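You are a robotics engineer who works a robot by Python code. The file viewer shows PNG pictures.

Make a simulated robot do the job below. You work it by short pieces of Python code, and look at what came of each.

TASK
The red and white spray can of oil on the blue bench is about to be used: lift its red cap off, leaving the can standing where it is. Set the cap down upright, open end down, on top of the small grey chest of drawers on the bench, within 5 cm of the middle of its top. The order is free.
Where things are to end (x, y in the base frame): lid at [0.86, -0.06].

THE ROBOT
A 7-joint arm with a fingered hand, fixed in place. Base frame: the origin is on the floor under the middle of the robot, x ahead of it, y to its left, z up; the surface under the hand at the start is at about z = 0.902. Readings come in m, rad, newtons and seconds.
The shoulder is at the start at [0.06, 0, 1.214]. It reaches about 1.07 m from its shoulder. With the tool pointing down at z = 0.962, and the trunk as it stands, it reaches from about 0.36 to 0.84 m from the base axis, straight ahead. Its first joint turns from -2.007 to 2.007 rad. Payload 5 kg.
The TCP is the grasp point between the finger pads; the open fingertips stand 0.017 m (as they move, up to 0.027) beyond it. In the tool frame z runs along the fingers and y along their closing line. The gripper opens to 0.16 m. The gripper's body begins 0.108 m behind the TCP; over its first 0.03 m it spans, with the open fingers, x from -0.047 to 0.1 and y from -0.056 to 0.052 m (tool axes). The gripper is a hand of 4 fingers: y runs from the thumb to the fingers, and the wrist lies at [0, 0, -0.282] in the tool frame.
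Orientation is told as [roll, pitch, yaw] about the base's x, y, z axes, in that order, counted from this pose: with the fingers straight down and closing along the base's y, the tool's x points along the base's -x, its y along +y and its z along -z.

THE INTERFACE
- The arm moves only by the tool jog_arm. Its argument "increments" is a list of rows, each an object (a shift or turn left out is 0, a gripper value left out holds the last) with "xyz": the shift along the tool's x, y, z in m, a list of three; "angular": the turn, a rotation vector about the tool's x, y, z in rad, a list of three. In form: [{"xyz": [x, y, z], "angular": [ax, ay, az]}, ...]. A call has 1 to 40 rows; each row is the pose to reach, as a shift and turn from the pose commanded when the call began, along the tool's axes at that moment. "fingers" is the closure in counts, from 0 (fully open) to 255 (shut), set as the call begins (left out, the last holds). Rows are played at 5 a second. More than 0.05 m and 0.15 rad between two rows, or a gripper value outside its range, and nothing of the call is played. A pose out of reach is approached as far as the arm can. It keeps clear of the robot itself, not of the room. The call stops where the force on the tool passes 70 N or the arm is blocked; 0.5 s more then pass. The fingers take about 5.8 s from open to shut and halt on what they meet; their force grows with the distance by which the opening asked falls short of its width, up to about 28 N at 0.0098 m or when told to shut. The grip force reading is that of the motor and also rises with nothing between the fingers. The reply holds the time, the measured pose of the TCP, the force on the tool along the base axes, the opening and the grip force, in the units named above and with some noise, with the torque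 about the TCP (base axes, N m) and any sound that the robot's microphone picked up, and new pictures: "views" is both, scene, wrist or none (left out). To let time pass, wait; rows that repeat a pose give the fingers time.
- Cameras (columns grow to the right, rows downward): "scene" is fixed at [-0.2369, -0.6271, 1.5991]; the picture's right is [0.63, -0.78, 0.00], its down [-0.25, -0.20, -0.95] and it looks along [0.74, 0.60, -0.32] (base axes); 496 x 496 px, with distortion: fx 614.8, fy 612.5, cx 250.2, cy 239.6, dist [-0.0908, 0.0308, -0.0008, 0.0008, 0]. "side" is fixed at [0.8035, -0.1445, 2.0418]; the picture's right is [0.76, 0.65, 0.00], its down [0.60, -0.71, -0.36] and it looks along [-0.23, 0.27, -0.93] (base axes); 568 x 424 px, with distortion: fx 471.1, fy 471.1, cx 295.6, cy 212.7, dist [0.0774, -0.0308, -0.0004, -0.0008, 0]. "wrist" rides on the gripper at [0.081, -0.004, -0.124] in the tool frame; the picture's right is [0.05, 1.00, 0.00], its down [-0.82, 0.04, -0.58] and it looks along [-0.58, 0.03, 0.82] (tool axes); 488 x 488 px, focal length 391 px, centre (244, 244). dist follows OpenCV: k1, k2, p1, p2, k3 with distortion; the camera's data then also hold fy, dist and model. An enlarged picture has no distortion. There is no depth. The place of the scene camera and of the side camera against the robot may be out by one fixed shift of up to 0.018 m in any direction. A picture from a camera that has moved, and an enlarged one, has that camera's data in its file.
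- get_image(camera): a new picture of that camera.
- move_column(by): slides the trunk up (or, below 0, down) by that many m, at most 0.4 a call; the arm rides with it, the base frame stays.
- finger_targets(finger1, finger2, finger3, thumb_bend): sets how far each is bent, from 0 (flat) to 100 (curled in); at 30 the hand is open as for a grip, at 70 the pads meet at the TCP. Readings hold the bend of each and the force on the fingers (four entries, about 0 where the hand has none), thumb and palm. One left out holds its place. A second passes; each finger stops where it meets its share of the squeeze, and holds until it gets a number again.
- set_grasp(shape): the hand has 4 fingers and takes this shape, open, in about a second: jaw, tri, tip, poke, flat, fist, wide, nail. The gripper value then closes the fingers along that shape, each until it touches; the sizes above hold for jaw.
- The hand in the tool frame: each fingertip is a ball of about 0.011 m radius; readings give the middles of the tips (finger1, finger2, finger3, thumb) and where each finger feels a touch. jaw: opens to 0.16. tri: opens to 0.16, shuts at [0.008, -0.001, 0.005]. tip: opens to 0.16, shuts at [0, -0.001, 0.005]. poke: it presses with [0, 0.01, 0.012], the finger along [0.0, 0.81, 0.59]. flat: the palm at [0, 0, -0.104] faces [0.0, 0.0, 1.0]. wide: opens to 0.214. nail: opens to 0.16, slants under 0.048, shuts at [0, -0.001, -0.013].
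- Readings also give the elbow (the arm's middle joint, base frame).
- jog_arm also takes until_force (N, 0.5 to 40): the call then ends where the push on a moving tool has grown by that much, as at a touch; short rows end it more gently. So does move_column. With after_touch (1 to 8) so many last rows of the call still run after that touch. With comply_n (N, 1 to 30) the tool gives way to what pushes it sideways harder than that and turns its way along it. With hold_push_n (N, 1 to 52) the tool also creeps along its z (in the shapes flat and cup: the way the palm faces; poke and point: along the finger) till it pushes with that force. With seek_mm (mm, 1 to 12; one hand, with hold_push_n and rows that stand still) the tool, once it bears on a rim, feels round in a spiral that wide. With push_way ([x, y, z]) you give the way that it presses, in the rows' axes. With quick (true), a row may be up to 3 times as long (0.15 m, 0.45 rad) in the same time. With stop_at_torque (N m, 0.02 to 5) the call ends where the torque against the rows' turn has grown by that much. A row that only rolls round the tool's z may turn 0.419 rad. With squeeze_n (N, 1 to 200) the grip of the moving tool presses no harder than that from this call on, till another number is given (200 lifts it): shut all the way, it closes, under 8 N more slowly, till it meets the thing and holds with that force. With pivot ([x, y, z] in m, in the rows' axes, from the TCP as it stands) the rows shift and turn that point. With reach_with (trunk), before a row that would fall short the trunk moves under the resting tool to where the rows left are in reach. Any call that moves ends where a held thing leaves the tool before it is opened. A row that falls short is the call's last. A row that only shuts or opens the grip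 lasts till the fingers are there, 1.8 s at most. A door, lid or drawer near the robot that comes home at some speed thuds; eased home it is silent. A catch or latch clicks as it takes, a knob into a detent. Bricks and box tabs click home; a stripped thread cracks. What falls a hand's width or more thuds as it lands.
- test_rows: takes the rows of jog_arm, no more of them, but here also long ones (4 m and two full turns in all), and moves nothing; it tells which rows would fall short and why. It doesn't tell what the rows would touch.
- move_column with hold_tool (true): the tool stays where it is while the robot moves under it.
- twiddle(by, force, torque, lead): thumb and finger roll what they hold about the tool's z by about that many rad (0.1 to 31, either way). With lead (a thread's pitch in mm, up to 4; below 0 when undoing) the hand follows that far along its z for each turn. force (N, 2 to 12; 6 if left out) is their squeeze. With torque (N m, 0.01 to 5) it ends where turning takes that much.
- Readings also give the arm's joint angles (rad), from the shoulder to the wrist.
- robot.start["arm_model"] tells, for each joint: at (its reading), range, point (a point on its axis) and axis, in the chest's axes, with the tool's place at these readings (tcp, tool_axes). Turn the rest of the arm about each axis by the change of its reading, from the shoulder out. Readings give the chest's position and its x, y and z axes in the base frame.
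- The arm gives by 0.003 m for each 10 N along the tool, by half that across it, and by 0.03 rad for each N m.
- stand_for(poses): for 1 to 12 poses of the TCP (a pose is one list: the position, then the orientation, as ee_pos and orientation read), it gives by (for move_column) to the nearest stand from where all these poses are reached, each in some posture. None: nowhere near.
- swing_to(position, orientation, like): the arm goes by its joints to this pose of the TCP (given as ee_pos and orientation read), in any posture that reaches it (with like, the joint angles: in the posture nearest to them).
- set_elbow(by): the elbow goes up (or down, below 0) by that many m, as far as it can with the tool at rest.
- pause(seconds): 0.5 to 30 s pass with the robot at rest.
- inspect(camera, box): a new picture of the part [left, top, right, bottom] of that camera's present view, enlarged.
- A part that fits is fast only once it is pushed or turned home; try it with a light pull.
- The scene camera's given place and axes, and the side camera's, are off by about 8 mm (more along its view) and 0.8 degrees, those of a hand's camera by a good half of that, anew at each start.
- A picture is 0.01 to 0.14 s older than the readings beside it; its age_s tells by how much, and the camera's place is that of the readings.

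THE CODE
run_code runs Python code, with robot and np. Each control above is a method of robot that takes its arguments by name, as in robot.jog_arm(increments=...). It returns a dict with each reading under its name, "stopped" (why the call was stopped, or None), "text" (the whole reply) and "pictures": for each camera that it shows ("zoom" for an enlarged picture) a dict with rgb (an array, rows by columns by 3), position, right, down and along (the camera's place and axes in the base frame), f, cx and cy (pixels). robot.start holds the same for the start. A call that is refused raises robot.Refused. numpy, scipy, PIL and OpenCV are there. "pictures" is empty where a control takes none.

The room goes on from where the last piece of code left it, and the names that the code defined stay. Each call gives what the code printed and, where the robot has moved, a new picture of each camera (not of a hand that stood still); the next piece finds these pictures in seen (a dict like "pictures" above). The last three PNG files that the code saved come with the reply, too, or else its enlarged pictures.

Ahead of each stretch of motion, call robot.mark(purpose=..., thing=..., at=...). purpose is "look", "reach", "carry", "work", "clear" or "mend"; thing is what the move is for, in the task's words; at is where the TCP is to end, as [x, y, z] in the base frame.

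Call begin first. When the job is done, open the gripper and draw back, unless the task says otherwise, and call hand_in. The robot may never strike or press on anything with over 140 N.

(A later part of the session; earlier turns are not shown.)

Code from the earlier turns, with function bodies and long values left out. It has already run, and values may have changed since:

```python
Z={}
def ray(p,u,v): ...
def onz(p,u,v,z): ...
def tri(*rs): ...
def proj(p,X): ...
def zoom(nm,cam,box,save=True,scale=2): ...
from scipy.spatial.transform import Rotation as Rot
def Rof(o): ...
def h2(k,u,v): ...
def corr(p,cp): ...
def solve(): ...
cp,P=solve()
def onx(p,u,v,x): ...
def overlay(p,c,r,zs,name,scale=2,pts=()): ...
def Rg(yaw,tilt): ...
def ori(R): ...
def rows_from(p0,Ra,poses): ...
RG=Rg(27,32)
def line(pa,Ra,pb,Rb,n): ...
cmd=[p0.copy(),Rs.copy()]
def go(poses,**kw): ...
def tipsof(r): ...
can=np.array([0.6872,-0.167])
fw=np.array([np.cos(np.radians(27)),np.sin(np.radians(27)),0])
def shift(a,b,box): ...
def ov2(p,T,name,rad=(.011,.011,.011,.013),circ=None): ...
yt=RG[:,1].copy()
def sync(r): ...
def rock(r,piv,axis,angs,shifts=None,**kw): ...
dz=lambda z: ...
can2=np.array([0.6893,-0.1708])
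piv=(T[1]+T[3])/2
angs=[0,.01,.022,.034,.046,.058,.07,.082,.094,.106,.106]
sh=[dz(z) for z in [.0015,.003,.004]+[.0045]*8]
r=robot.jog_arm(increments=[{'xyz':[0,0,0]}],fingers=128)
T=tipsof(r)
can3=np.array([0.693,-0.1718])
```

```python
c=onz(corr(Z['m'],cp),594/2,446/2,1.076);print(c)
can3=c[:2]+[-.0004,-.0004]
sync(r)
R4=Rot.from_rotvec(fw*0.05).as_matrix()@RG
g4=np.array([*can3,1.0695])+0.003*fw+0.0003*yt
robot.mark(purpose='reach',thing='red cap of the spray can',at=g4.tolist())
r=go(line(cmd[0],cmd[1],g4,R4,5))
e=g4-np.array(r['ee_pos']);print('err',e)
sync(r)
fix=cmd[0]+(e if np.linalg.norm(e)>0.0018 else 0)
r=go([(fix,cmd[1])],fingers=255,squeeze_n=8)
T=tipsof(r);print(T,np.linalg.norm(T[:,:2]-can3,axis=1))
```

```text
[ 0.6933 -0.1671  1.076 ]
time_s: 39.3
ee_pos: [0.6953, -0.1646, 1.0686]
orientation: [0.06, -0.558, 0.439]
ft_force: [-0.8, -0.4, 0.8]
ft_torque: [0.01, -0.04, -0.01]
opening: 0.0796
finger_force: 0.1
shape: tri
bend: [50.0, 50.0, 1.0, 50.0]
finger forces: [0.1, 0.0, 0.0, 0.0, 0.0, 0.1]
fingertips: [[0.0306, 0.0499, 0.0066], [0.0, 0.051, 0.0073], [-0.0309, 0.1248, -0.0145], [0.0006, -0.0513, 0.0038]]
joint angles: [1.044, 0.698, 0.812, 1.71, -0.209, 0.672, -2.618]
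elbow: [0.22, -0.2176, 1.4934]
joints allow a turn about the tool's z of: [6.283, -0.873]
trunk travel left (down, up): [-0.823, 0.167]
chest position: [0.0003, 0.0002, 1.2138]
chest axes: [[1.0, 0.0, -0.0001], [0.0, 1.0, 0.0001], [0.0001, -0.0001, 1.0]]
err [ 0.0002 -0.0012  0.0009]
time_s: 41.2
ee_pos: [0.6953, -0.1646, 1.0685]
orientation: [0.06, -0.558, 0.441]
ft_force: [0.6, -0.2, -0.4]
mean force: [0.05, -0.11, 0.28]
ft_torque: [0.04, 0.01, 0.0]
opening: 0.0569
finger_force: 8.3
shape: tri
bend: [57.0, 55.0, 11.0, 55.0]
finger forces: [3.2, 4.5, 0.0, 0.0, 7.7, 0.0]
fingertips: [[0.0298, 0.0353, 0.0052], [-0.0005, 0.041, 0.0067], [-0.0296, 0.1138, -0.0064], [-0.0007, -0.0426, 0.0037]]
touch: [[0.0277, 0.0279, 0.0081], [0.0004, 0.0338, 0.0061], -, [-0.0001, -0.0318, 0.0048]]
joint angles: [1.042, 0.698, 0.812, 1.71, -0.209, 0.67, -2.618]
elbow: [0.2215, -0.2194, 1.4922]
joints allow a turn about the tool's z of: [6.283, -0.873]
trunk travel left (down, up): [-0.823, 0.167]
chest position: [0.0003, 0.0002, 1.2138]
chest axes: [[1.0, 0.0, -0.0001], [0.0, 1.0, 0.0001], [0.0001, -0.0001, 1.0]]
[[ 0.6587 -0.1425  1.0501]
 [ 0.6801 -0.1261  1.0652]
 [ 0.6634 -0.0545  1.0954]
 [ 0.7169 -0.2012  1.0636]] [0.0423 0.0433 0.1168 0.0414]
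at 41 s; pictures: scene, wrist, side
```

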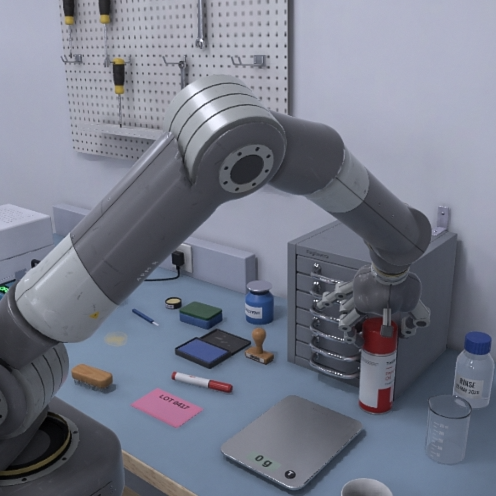

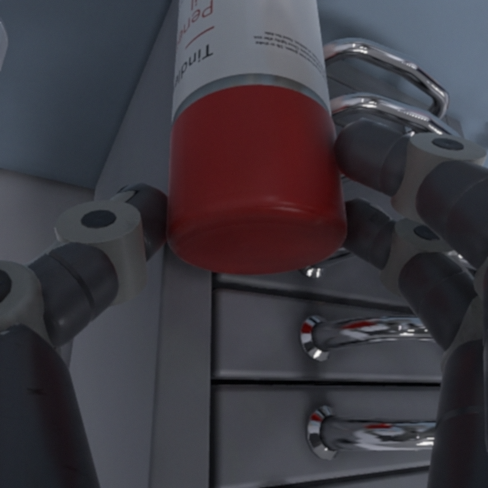

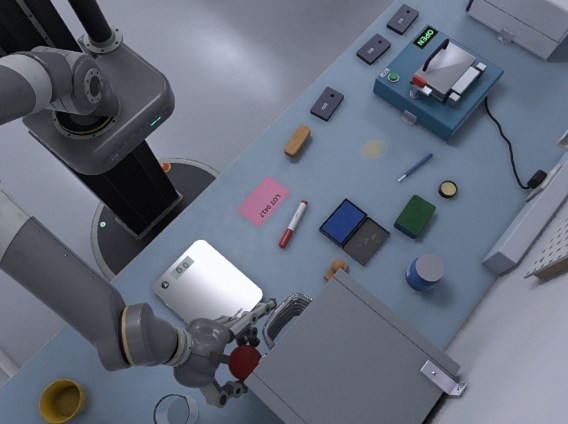

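```python
gp=cmd[0].copy();RC=cmd[1].copy()
robot.mark(purpose='work',thing='red cap of the spray can',at=(gp+[-.001,0,.016]).tolist())
r=robot.finger_targets(finger3=2);print(r['finger forces'],r['bend'],r['mean force'])
r=go([(gp+[-z/16,0,z],RC) for z in (.002,.005,.009,.013,.016)])
zoom('n','scene',[305,270,465,430]);
```

```text
[3.3, 4.5, 0.0, 0.1, 7.8, 0.0] [57.0, 55.0, 7.0, 55.0] [0.11, 0.03, -0.15]
time_s: 43.7
ee_pos: [0.694, -0.1666, 1.0856]
orientation: [0.06, -0.558, 0.441]
ft_force: [-0.3, 0.1, 0.2]
ft_torque: [-0.05, -0.03, 0.0]
opening: 0.0694
finger_force: 7.5
shape: fingers
bend: [57.0, 55.0, 7.0, 55.0]
finger forces: [3.3, 4.5, 0.0, 0.0, 7.8, 0.0]
fingertips: [[0.0298, 0.0353, 0.0052], [-0.0005, 0.041, 0.0067], [-0.0301, 0.1189, -0.0115], [-0.0007, -0.0426, 0.0037]]
touch: [[0.0277, 0.0285, 0.0074], [-0.0006, 0.0328, 0.006], -, [-0.0003, -0.0329, 0.0054]]
joint angles: [1.056, 0.674, 0.826, 1.705, -0.208, 0.703, -2.625]
elbow: [0.2126, -0.2116, 1.5023]
joints allow a turn about the tool's z of: [6.283, -0.873]
trunk travel left (down, up): [-0.823, 0.167]
chest position: [0.0002, 0.0003, 1.2139]
chest axes: [[1.0, 0.0, 0.0], [0.0, 1.0, 0.0], [0.0, 0.0, 1.0]]
at 44 s; pictures: scene, wrist, side, n.png
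```

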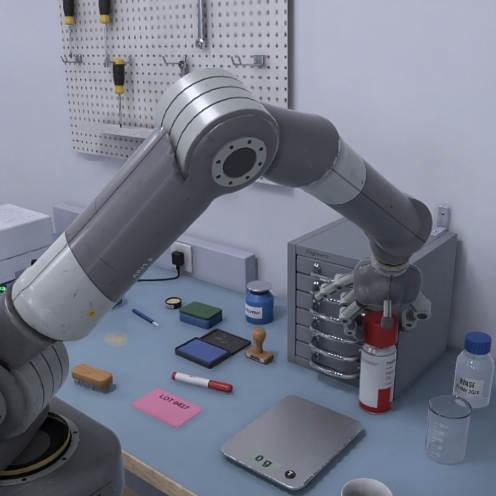

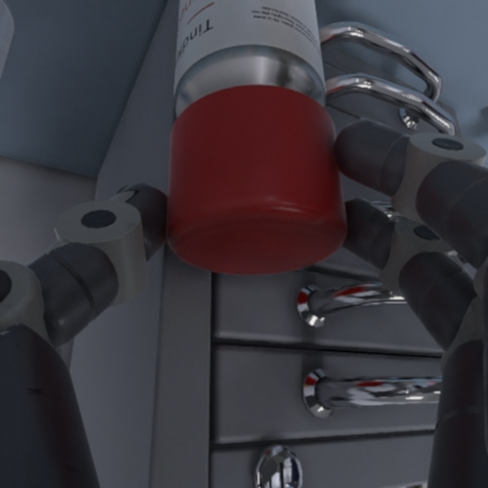

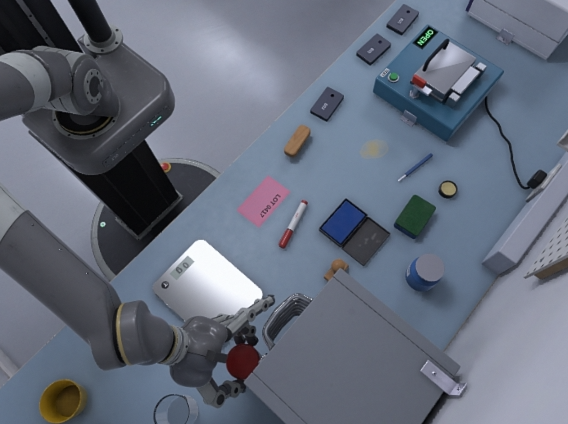

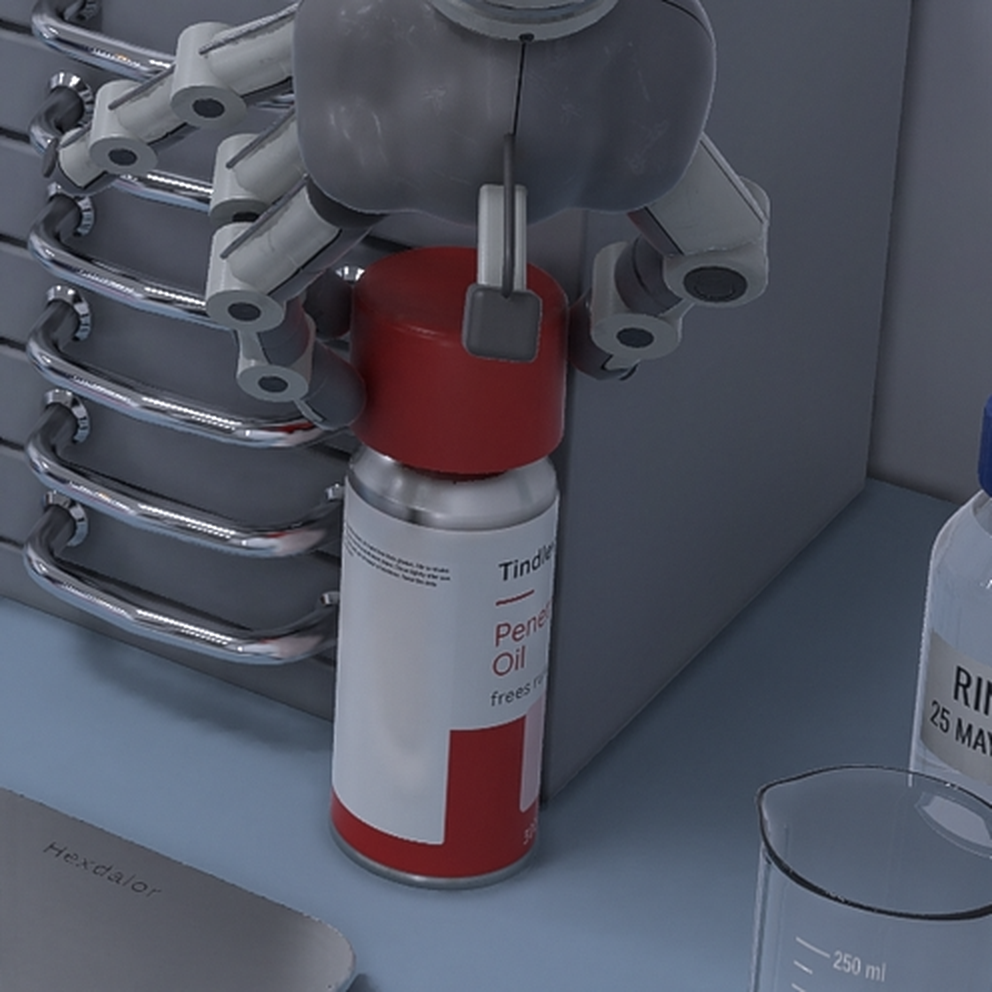

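```python
from scipy.interpolate import PchipInterpolator
place=np.array([0.8618,-0.0575,1.214])
wp=np.array([cmd[0],[.689,-.165,1.118],[.676,-.165,1.165],[.675,-.164,1.222],[.70,-.154,1.258],[.78,-.108,1.268],[.852,-.064,1.25],place+dz(.011)])
d=np.r_[0,np.cumsum(np.linalg.norm(np.diff(wp,axis=0),axis=1))];sp=PchipInterpolator(d/d[-1],wp)
tt=np.arange(1,23)/22;pts=sp(tt*tt*(3-2*tt));print(pts)
path=[(p,RC) for p in pts]
t=robot.test_rows(increments=rows_from(cmd[0],cmd[1],path+[(place-dz(.005),RC),(place-0.14*RC[:,2],RC)]))['text'];print(t)
if t.startswith('every row'):
    robot.mark(purpose='carry',thing='red cap of the spray can',at=place.tolist())
    r=go(path)
    cc=np.array(r['ee_pos'])-[.0024,.0025,.034]
    zoom('n','scene',[280,130,470,320],save=False);overlay(corr(Z['n'],cp),cc,.0325,[1.18,cc[2],cc[2]+.042],'on.png')
    zoom('p','wrist',[110,20,400,310],save=False);overlay(corr(Z['p'],cp),cc,.0325,[cc[2],cc[2]+.042],'ow.png')
```

```text
[[ 0.694  -0.1646  1.0869]
 [ 0.6932 -0.1648  1.0937]
 [ 0.6915 -0.1649  1.1043]
 [ 0.6889 -0.165   1.1183]
 [ 0.6839 -0.165   1.135 ]
 [ 0.6776 -0.165   1.1542]
 [ 0.6757 -0.165   1.1761]
 [ 0.6752 -0.1646  1.2008]
 [ 0.6752 -0.1638  1.225 ]
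 [ 0.6887 -0.1586  1.2498]
 [ 0.7078 -0.1502  1.2602]
 [ 0.7299 -0.1381  1.2644]
 [ 0.754  -0.1237  1.267 ]
 [ 0.7768 -0.1099  1.268 ]
 [ 0.7984 -0.097   1.2669]
 [ 0.8195 -0.0842  1.2632]
 [ 0.8368 -0.0736  1.2581]
 [ 0.8486 -0.0662  1.2524]
 [ 0.8554 -0.0618  1.2453]
 [ 0.8593 -0.0592  1.235 ]
 [ 0.8612 -0.0579  1.2276]
 [ 0.8618 -0.0575  1.225 ]]
every row is in reach
fingertips at the last pose, as now bent (base frame): [[0.761, -0.076, 1.313], [0.782, -0.061, 1.329], [0.762, 0.014, 1.364], [0.819, -0.135, 1.327]]
time_s: 48.5
ee_pos: [0.8612, -0.0593, 1.225]
orientation: [0.06, -0.558, 0.441]
ft_force: [0.7, 0.5, -0.4]
ft_torque: [-0.03, 0.02, 0.0]
opening: 0.0694
finger_force: 7.8
shape: fingers
bend: [57.0, 55.0, 7.0, 55.0]
finger forces: [3.2, 4.4, 0.0, 0.0, 7.6, 0.0]
fingertips: [[0.0298, 0.0353, 0.0052], [-0.0005, 0.041, 0.0067], [-0.0298, 0.12, -0.0114], [-0.0007, -0.0426, 0.0037]]
touch: [[0.0277, 0.0276, 0.0072], [0.0007, 0.0325, 0.006], -, [-0.0006, -0.0322, 0.0046]]
joint angles: [0.529, 0.838, 0.717, 0.939, -0.534, 1.218, -2.426]
elbow: [0.3361, -0.1323, 1.452]
joints allow a turn about the tool's z of: [5.934, -0.698]
trunk travel left (down, up): [-0.823, 0.167]
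chest position: [0.0003, 0.0004, 1.2139]
chest axes: [[1.0, 0.0, -0.0001], [0.0, 1.0, -0.0001], [0.0001, 0.0001, 1.0]]
at 48 s; pictures: scene, wrist, side, on.png, ow.png
```

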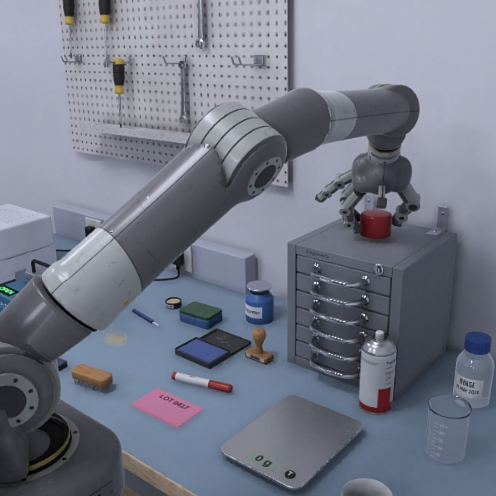

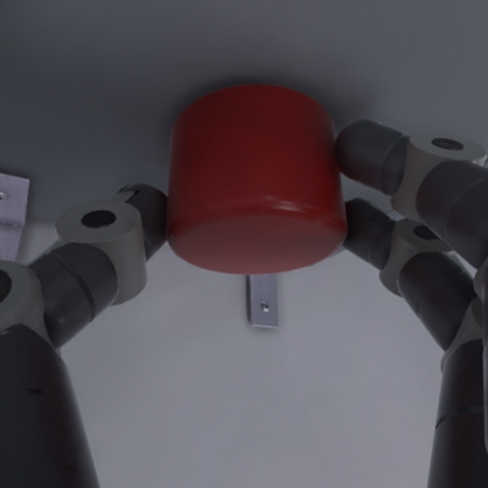

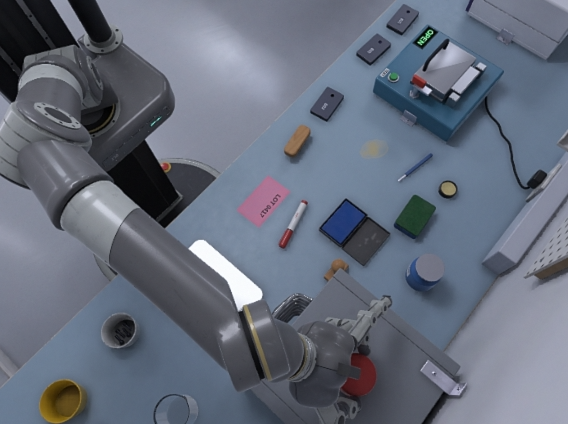

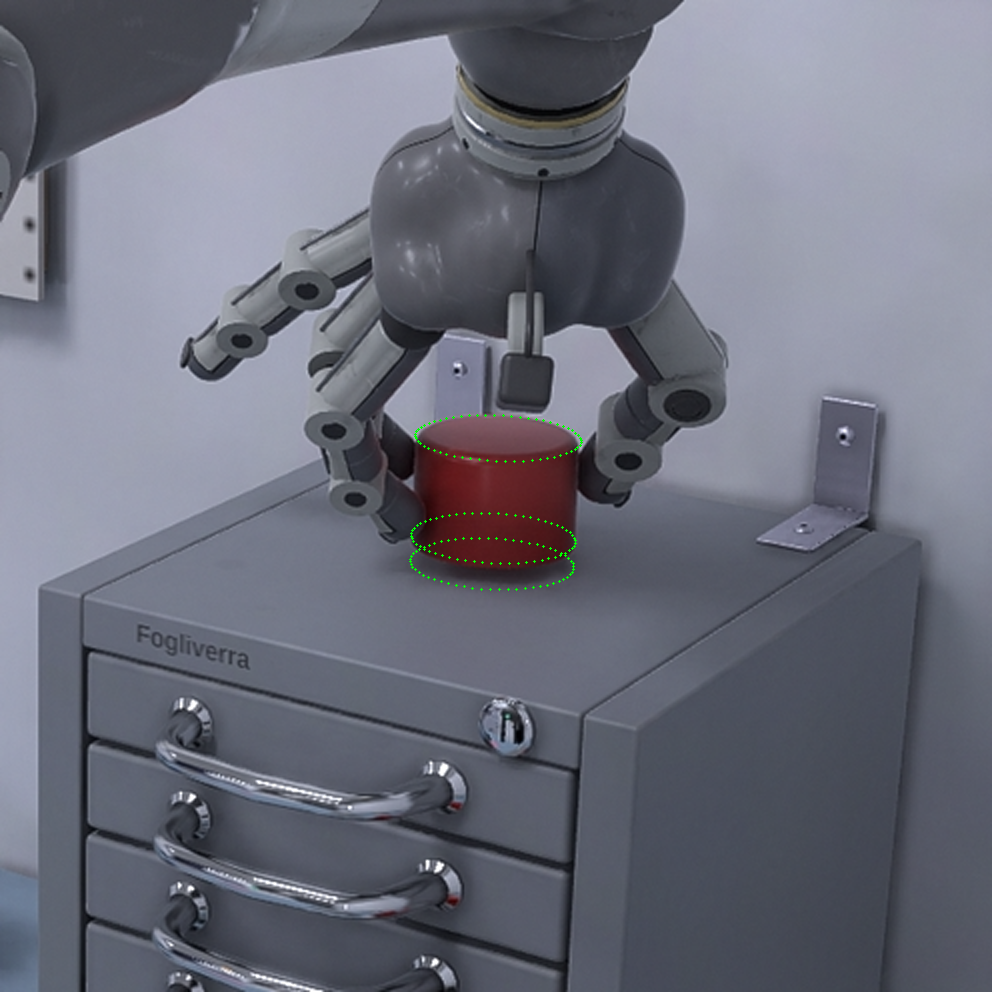

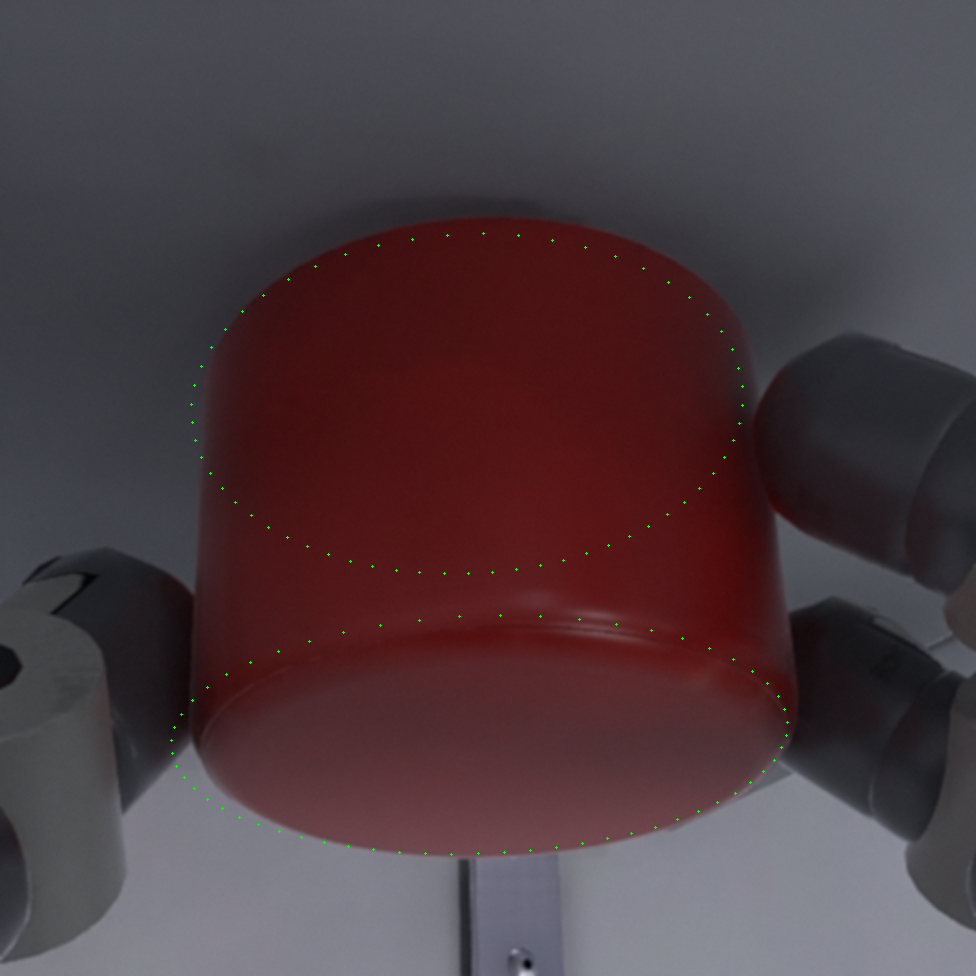

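```python
robot.mark(purpose='carry',thing='red cap of the spray can',at=place.tolist())
pa=cmd[0].copy()
r=go([(pa-dz(z),RC) for z in (.002,.004,.006,.0075,.009,.010,.011,.012,.013,.014,.015)],until_force=2)
zoom('n','scene',[320,170,430,280]);
```

```text
time_s: 50.4
ee_pos: [0.8615, -0.0592, 1.2176]
orientation: [0.063, -0.561, 0.438]
ft_force: [0.1, 0.2, 1.7]
ft_torque: [0.01, 0.0, 0.0]
opening: 0.0694
finger_force: 7.9
shape: fingers
bend: [57.0, 55.0, 7.0, 55.0]
finger forces: [3.4, 4.6, 0.0, 0.0, 7.9, 0.2]
fingertips: [[0.0298, 0.0353, 0.0052], [-0.0005, 0.041, 0.0067], [-0.0298, 0.12, -0.0114], [-0.0007, -0.0426, 0.0037]]
touch: [[0.0281, 0.0281, 0.0079], [0.0006, 0.0327, 0.0069], -, [0.0005, -0.032, 0.0047]]
joint angles: [0.536, 0.84, 0.719, 0.958, -0.527, 1.196, -2.421]
elbow: [0.3355, -0.133, 1.4514]
joints allow a turn about the tool's z of: [5.934, -0.698]
trunk travel left (down, up): [-0.824, 0.166]
chest position: [0.0002, 0.0003, 1.2138]
chest axes: [[1.0, 0.0, 0.0], [0.0, 1.0, 0.0], [0.0, 0.0, 1.0]]
stopped in row 7: the force on the tool changed by as much as was asked; the commanded pose now lies on the row's line, as far along as the tool got
at 50 s; pictures: scene, wrist, side, n.png
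```

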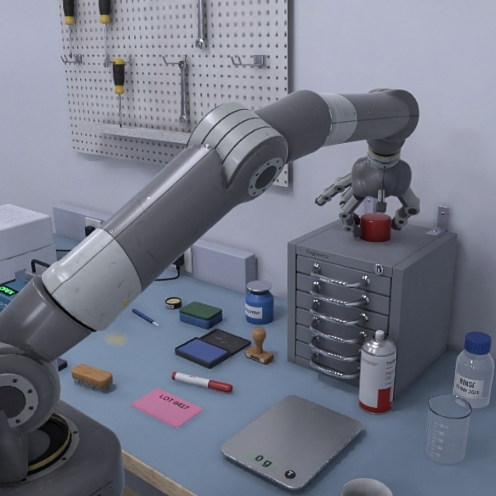

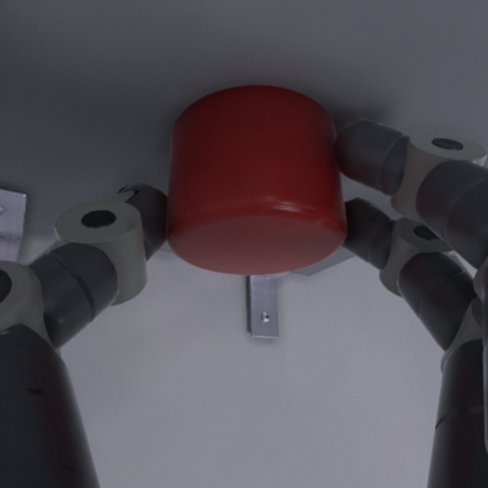

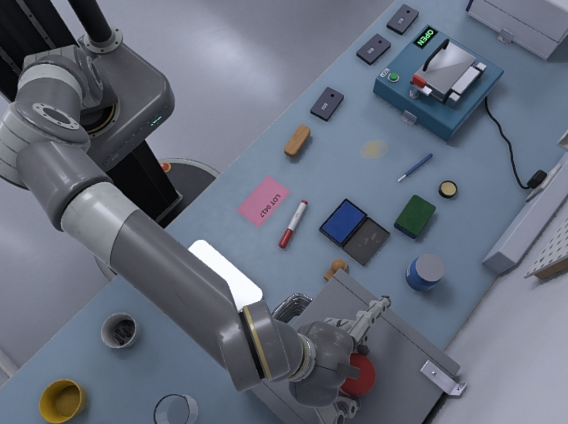

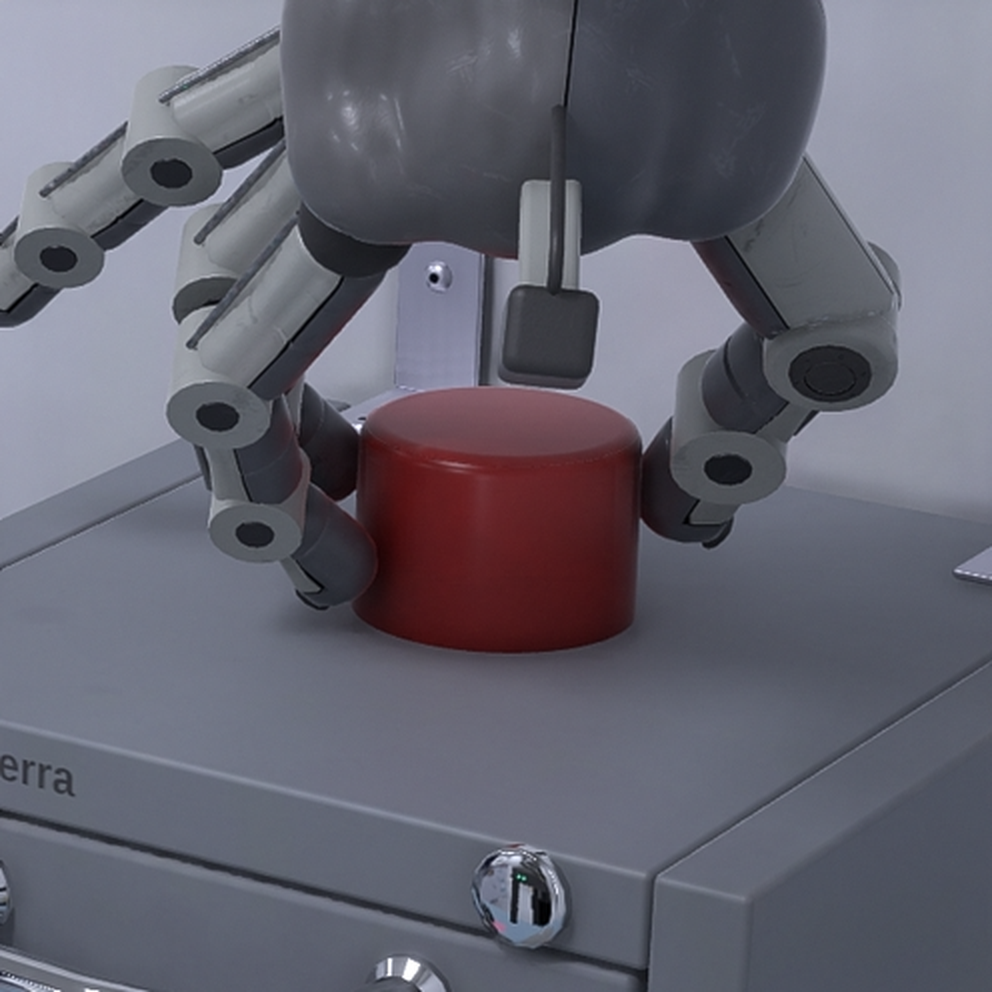

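```python
pa=cmd[0].copy();Ra=cmd[1].copy();back=pa-0.15*Ra[:,2]+[-.02,0,0]
path=[(pa,Ra)]*5+line(pa,Ra,back,Ra,10)
print(robot.test_rows(increments=rows_from(pa,Ra,path))['text'])
robot.mark(purpose='clear',thing='red cap of the spray can',at=back.tolist())
r=go(path,fingers=0)
zoom('n','scene',[270,190,500,420],save=False)
overlay(corr(Z['n'],cp),[.86,-.06],.0325,[1.181,1.224],'on.png',pts=[[can[0]+.0325*np.cos(a),can[1]+.0325*np.sin(a),.903] for a in np.linspace(0,6.28,20)])
zoom('m','side',[200,270,470,424],save=False);overlay(corr(Z['m'],cp),[.86,-.06],.0325,[1.224],'om.png')
```

```text
every row is in reach
fingertips at the last pose, as now bent (base frame): [[0.737, -0.079, 1.324], [0.758, -0.063, 1.34], [0.737, 0.013, 1.375], [0.794, -0.138, 1.338]]
time_s: 55.3
ee_pos: [0.7742, -0.1011, 1.3443]
orientation: [0.06, -0.559, 0.437]
ft_force: [0.0, 0.1, -0.5]
ft_torque: [0.01, -0.03, -0.02]
opening: 0.1594
finger_force: 0.1
shape: tri
bend: [30.0, 30.0, 2.0, 30.0]
finger forces: [0.0, 0.1, 0.1, 0.0, 0.1, 0.0]
fingertips: [[0.0299, 0.0908, 0.0061], [0.0005, 0.0898, 0.0062], [-0.0295, 0.1256, -0.0149], [0.0001, -0.0932, 0.004]]
joint angles: [0.726, 0.597, 0.782, 1.045, -0.466, 1.405, -2.553]
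elbow: [0.2598, -0.1411, 1.5203]
joints allow a turn about the tool's z of: [5.934, -0.524]
trunk travel left (down, up): [-0.824, 0.166]
chest position: [0.0003, 0.0003, 1.2138]
chest axes: [[1.0, 0.0, -0.0001], [0.0, 1.0, 0.0], [0.0001, 0.0, 1.0]]
Traceback (most recent call last):
  File "code29", line 6, in <module>
    zoom('n','scene',[270,190,500,420],save=False)
    ~~~~^^^^^^^^^^^^^^^^^^^^^^^^^^^^^^^^^^^^^^^^^^
  File "code3", line 2, in zoom
    r=robot.inspect(camera=cam,box=box)
Refused: 500 is not a number from 0 to 496
at 55 s; pictures: scene, wrist, side
```

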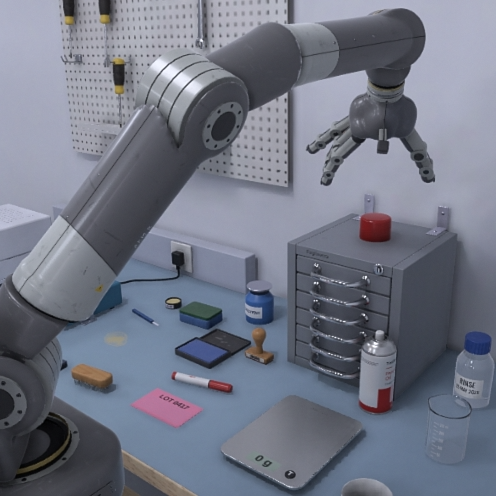

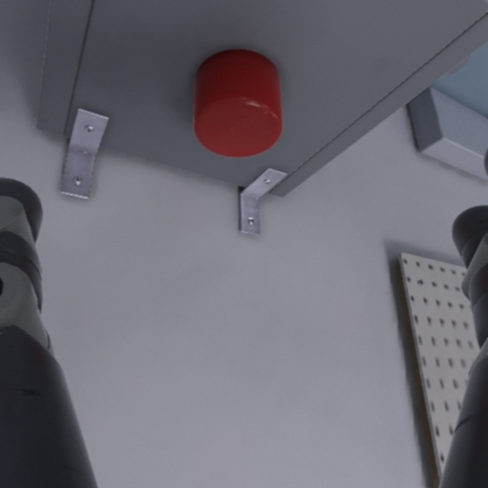

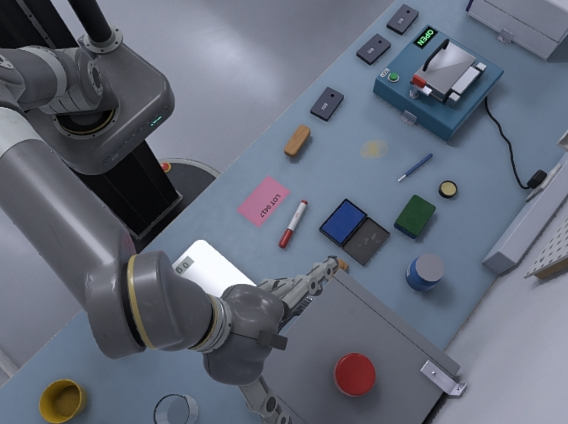

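```python
zoom('n','scene',[265,190,495,420],save=False)
overlay(corr(Z['n'],cp),[.86,-.06],.0325,[1.181,1.224],'on.png',pts=[[can[0]+.0325*np.cos(a),can[1]+.0325*np.sin(a),.903] for a in np.linspace(0,6.28,20)])
print(tri(ray(corr(Z['Sscene'],cp),376,215.5),ray(corr(Z['Sside'],cp),355,375)))
```

```text
(array([ 0.857 , -0.0633,  1.2296]), [0.0009259933960768337, 0.0009259933960767724])
at 55 s; pictures: on.png
```

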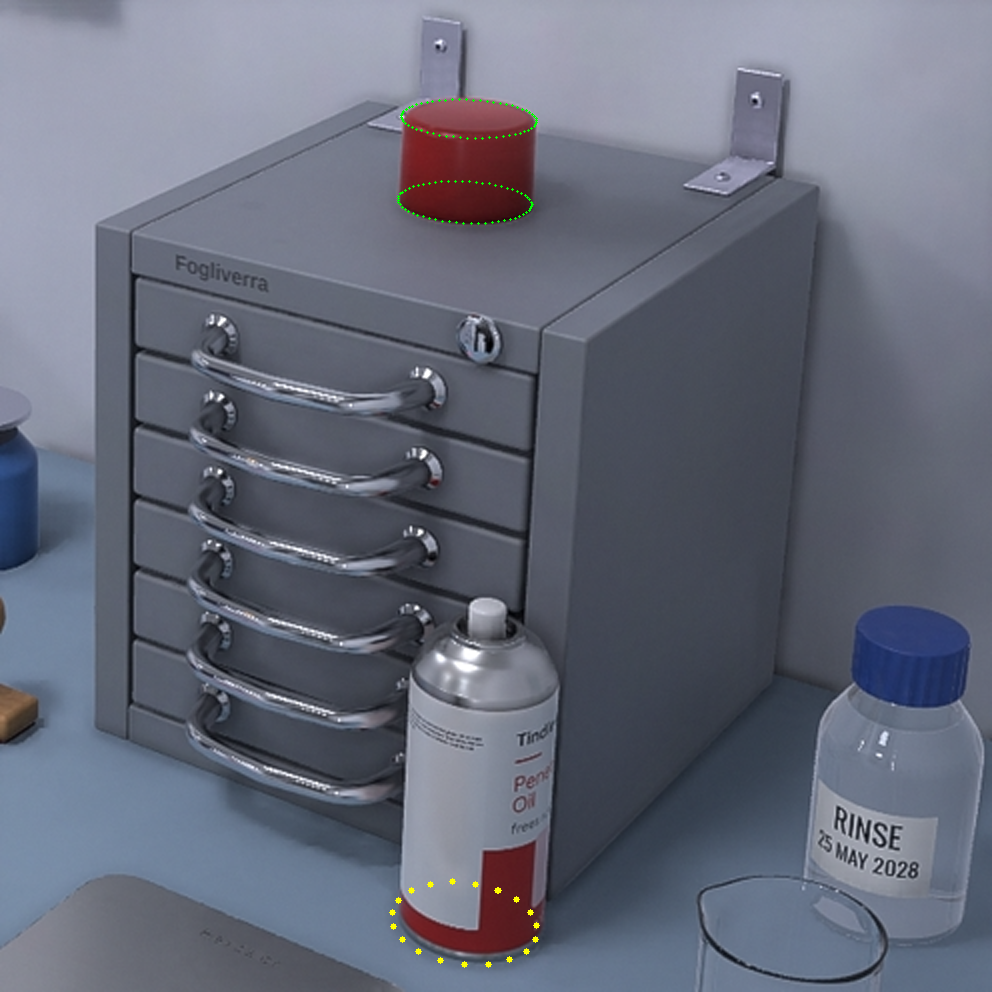

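Request:
hand_in()

```text
Handed in.
```

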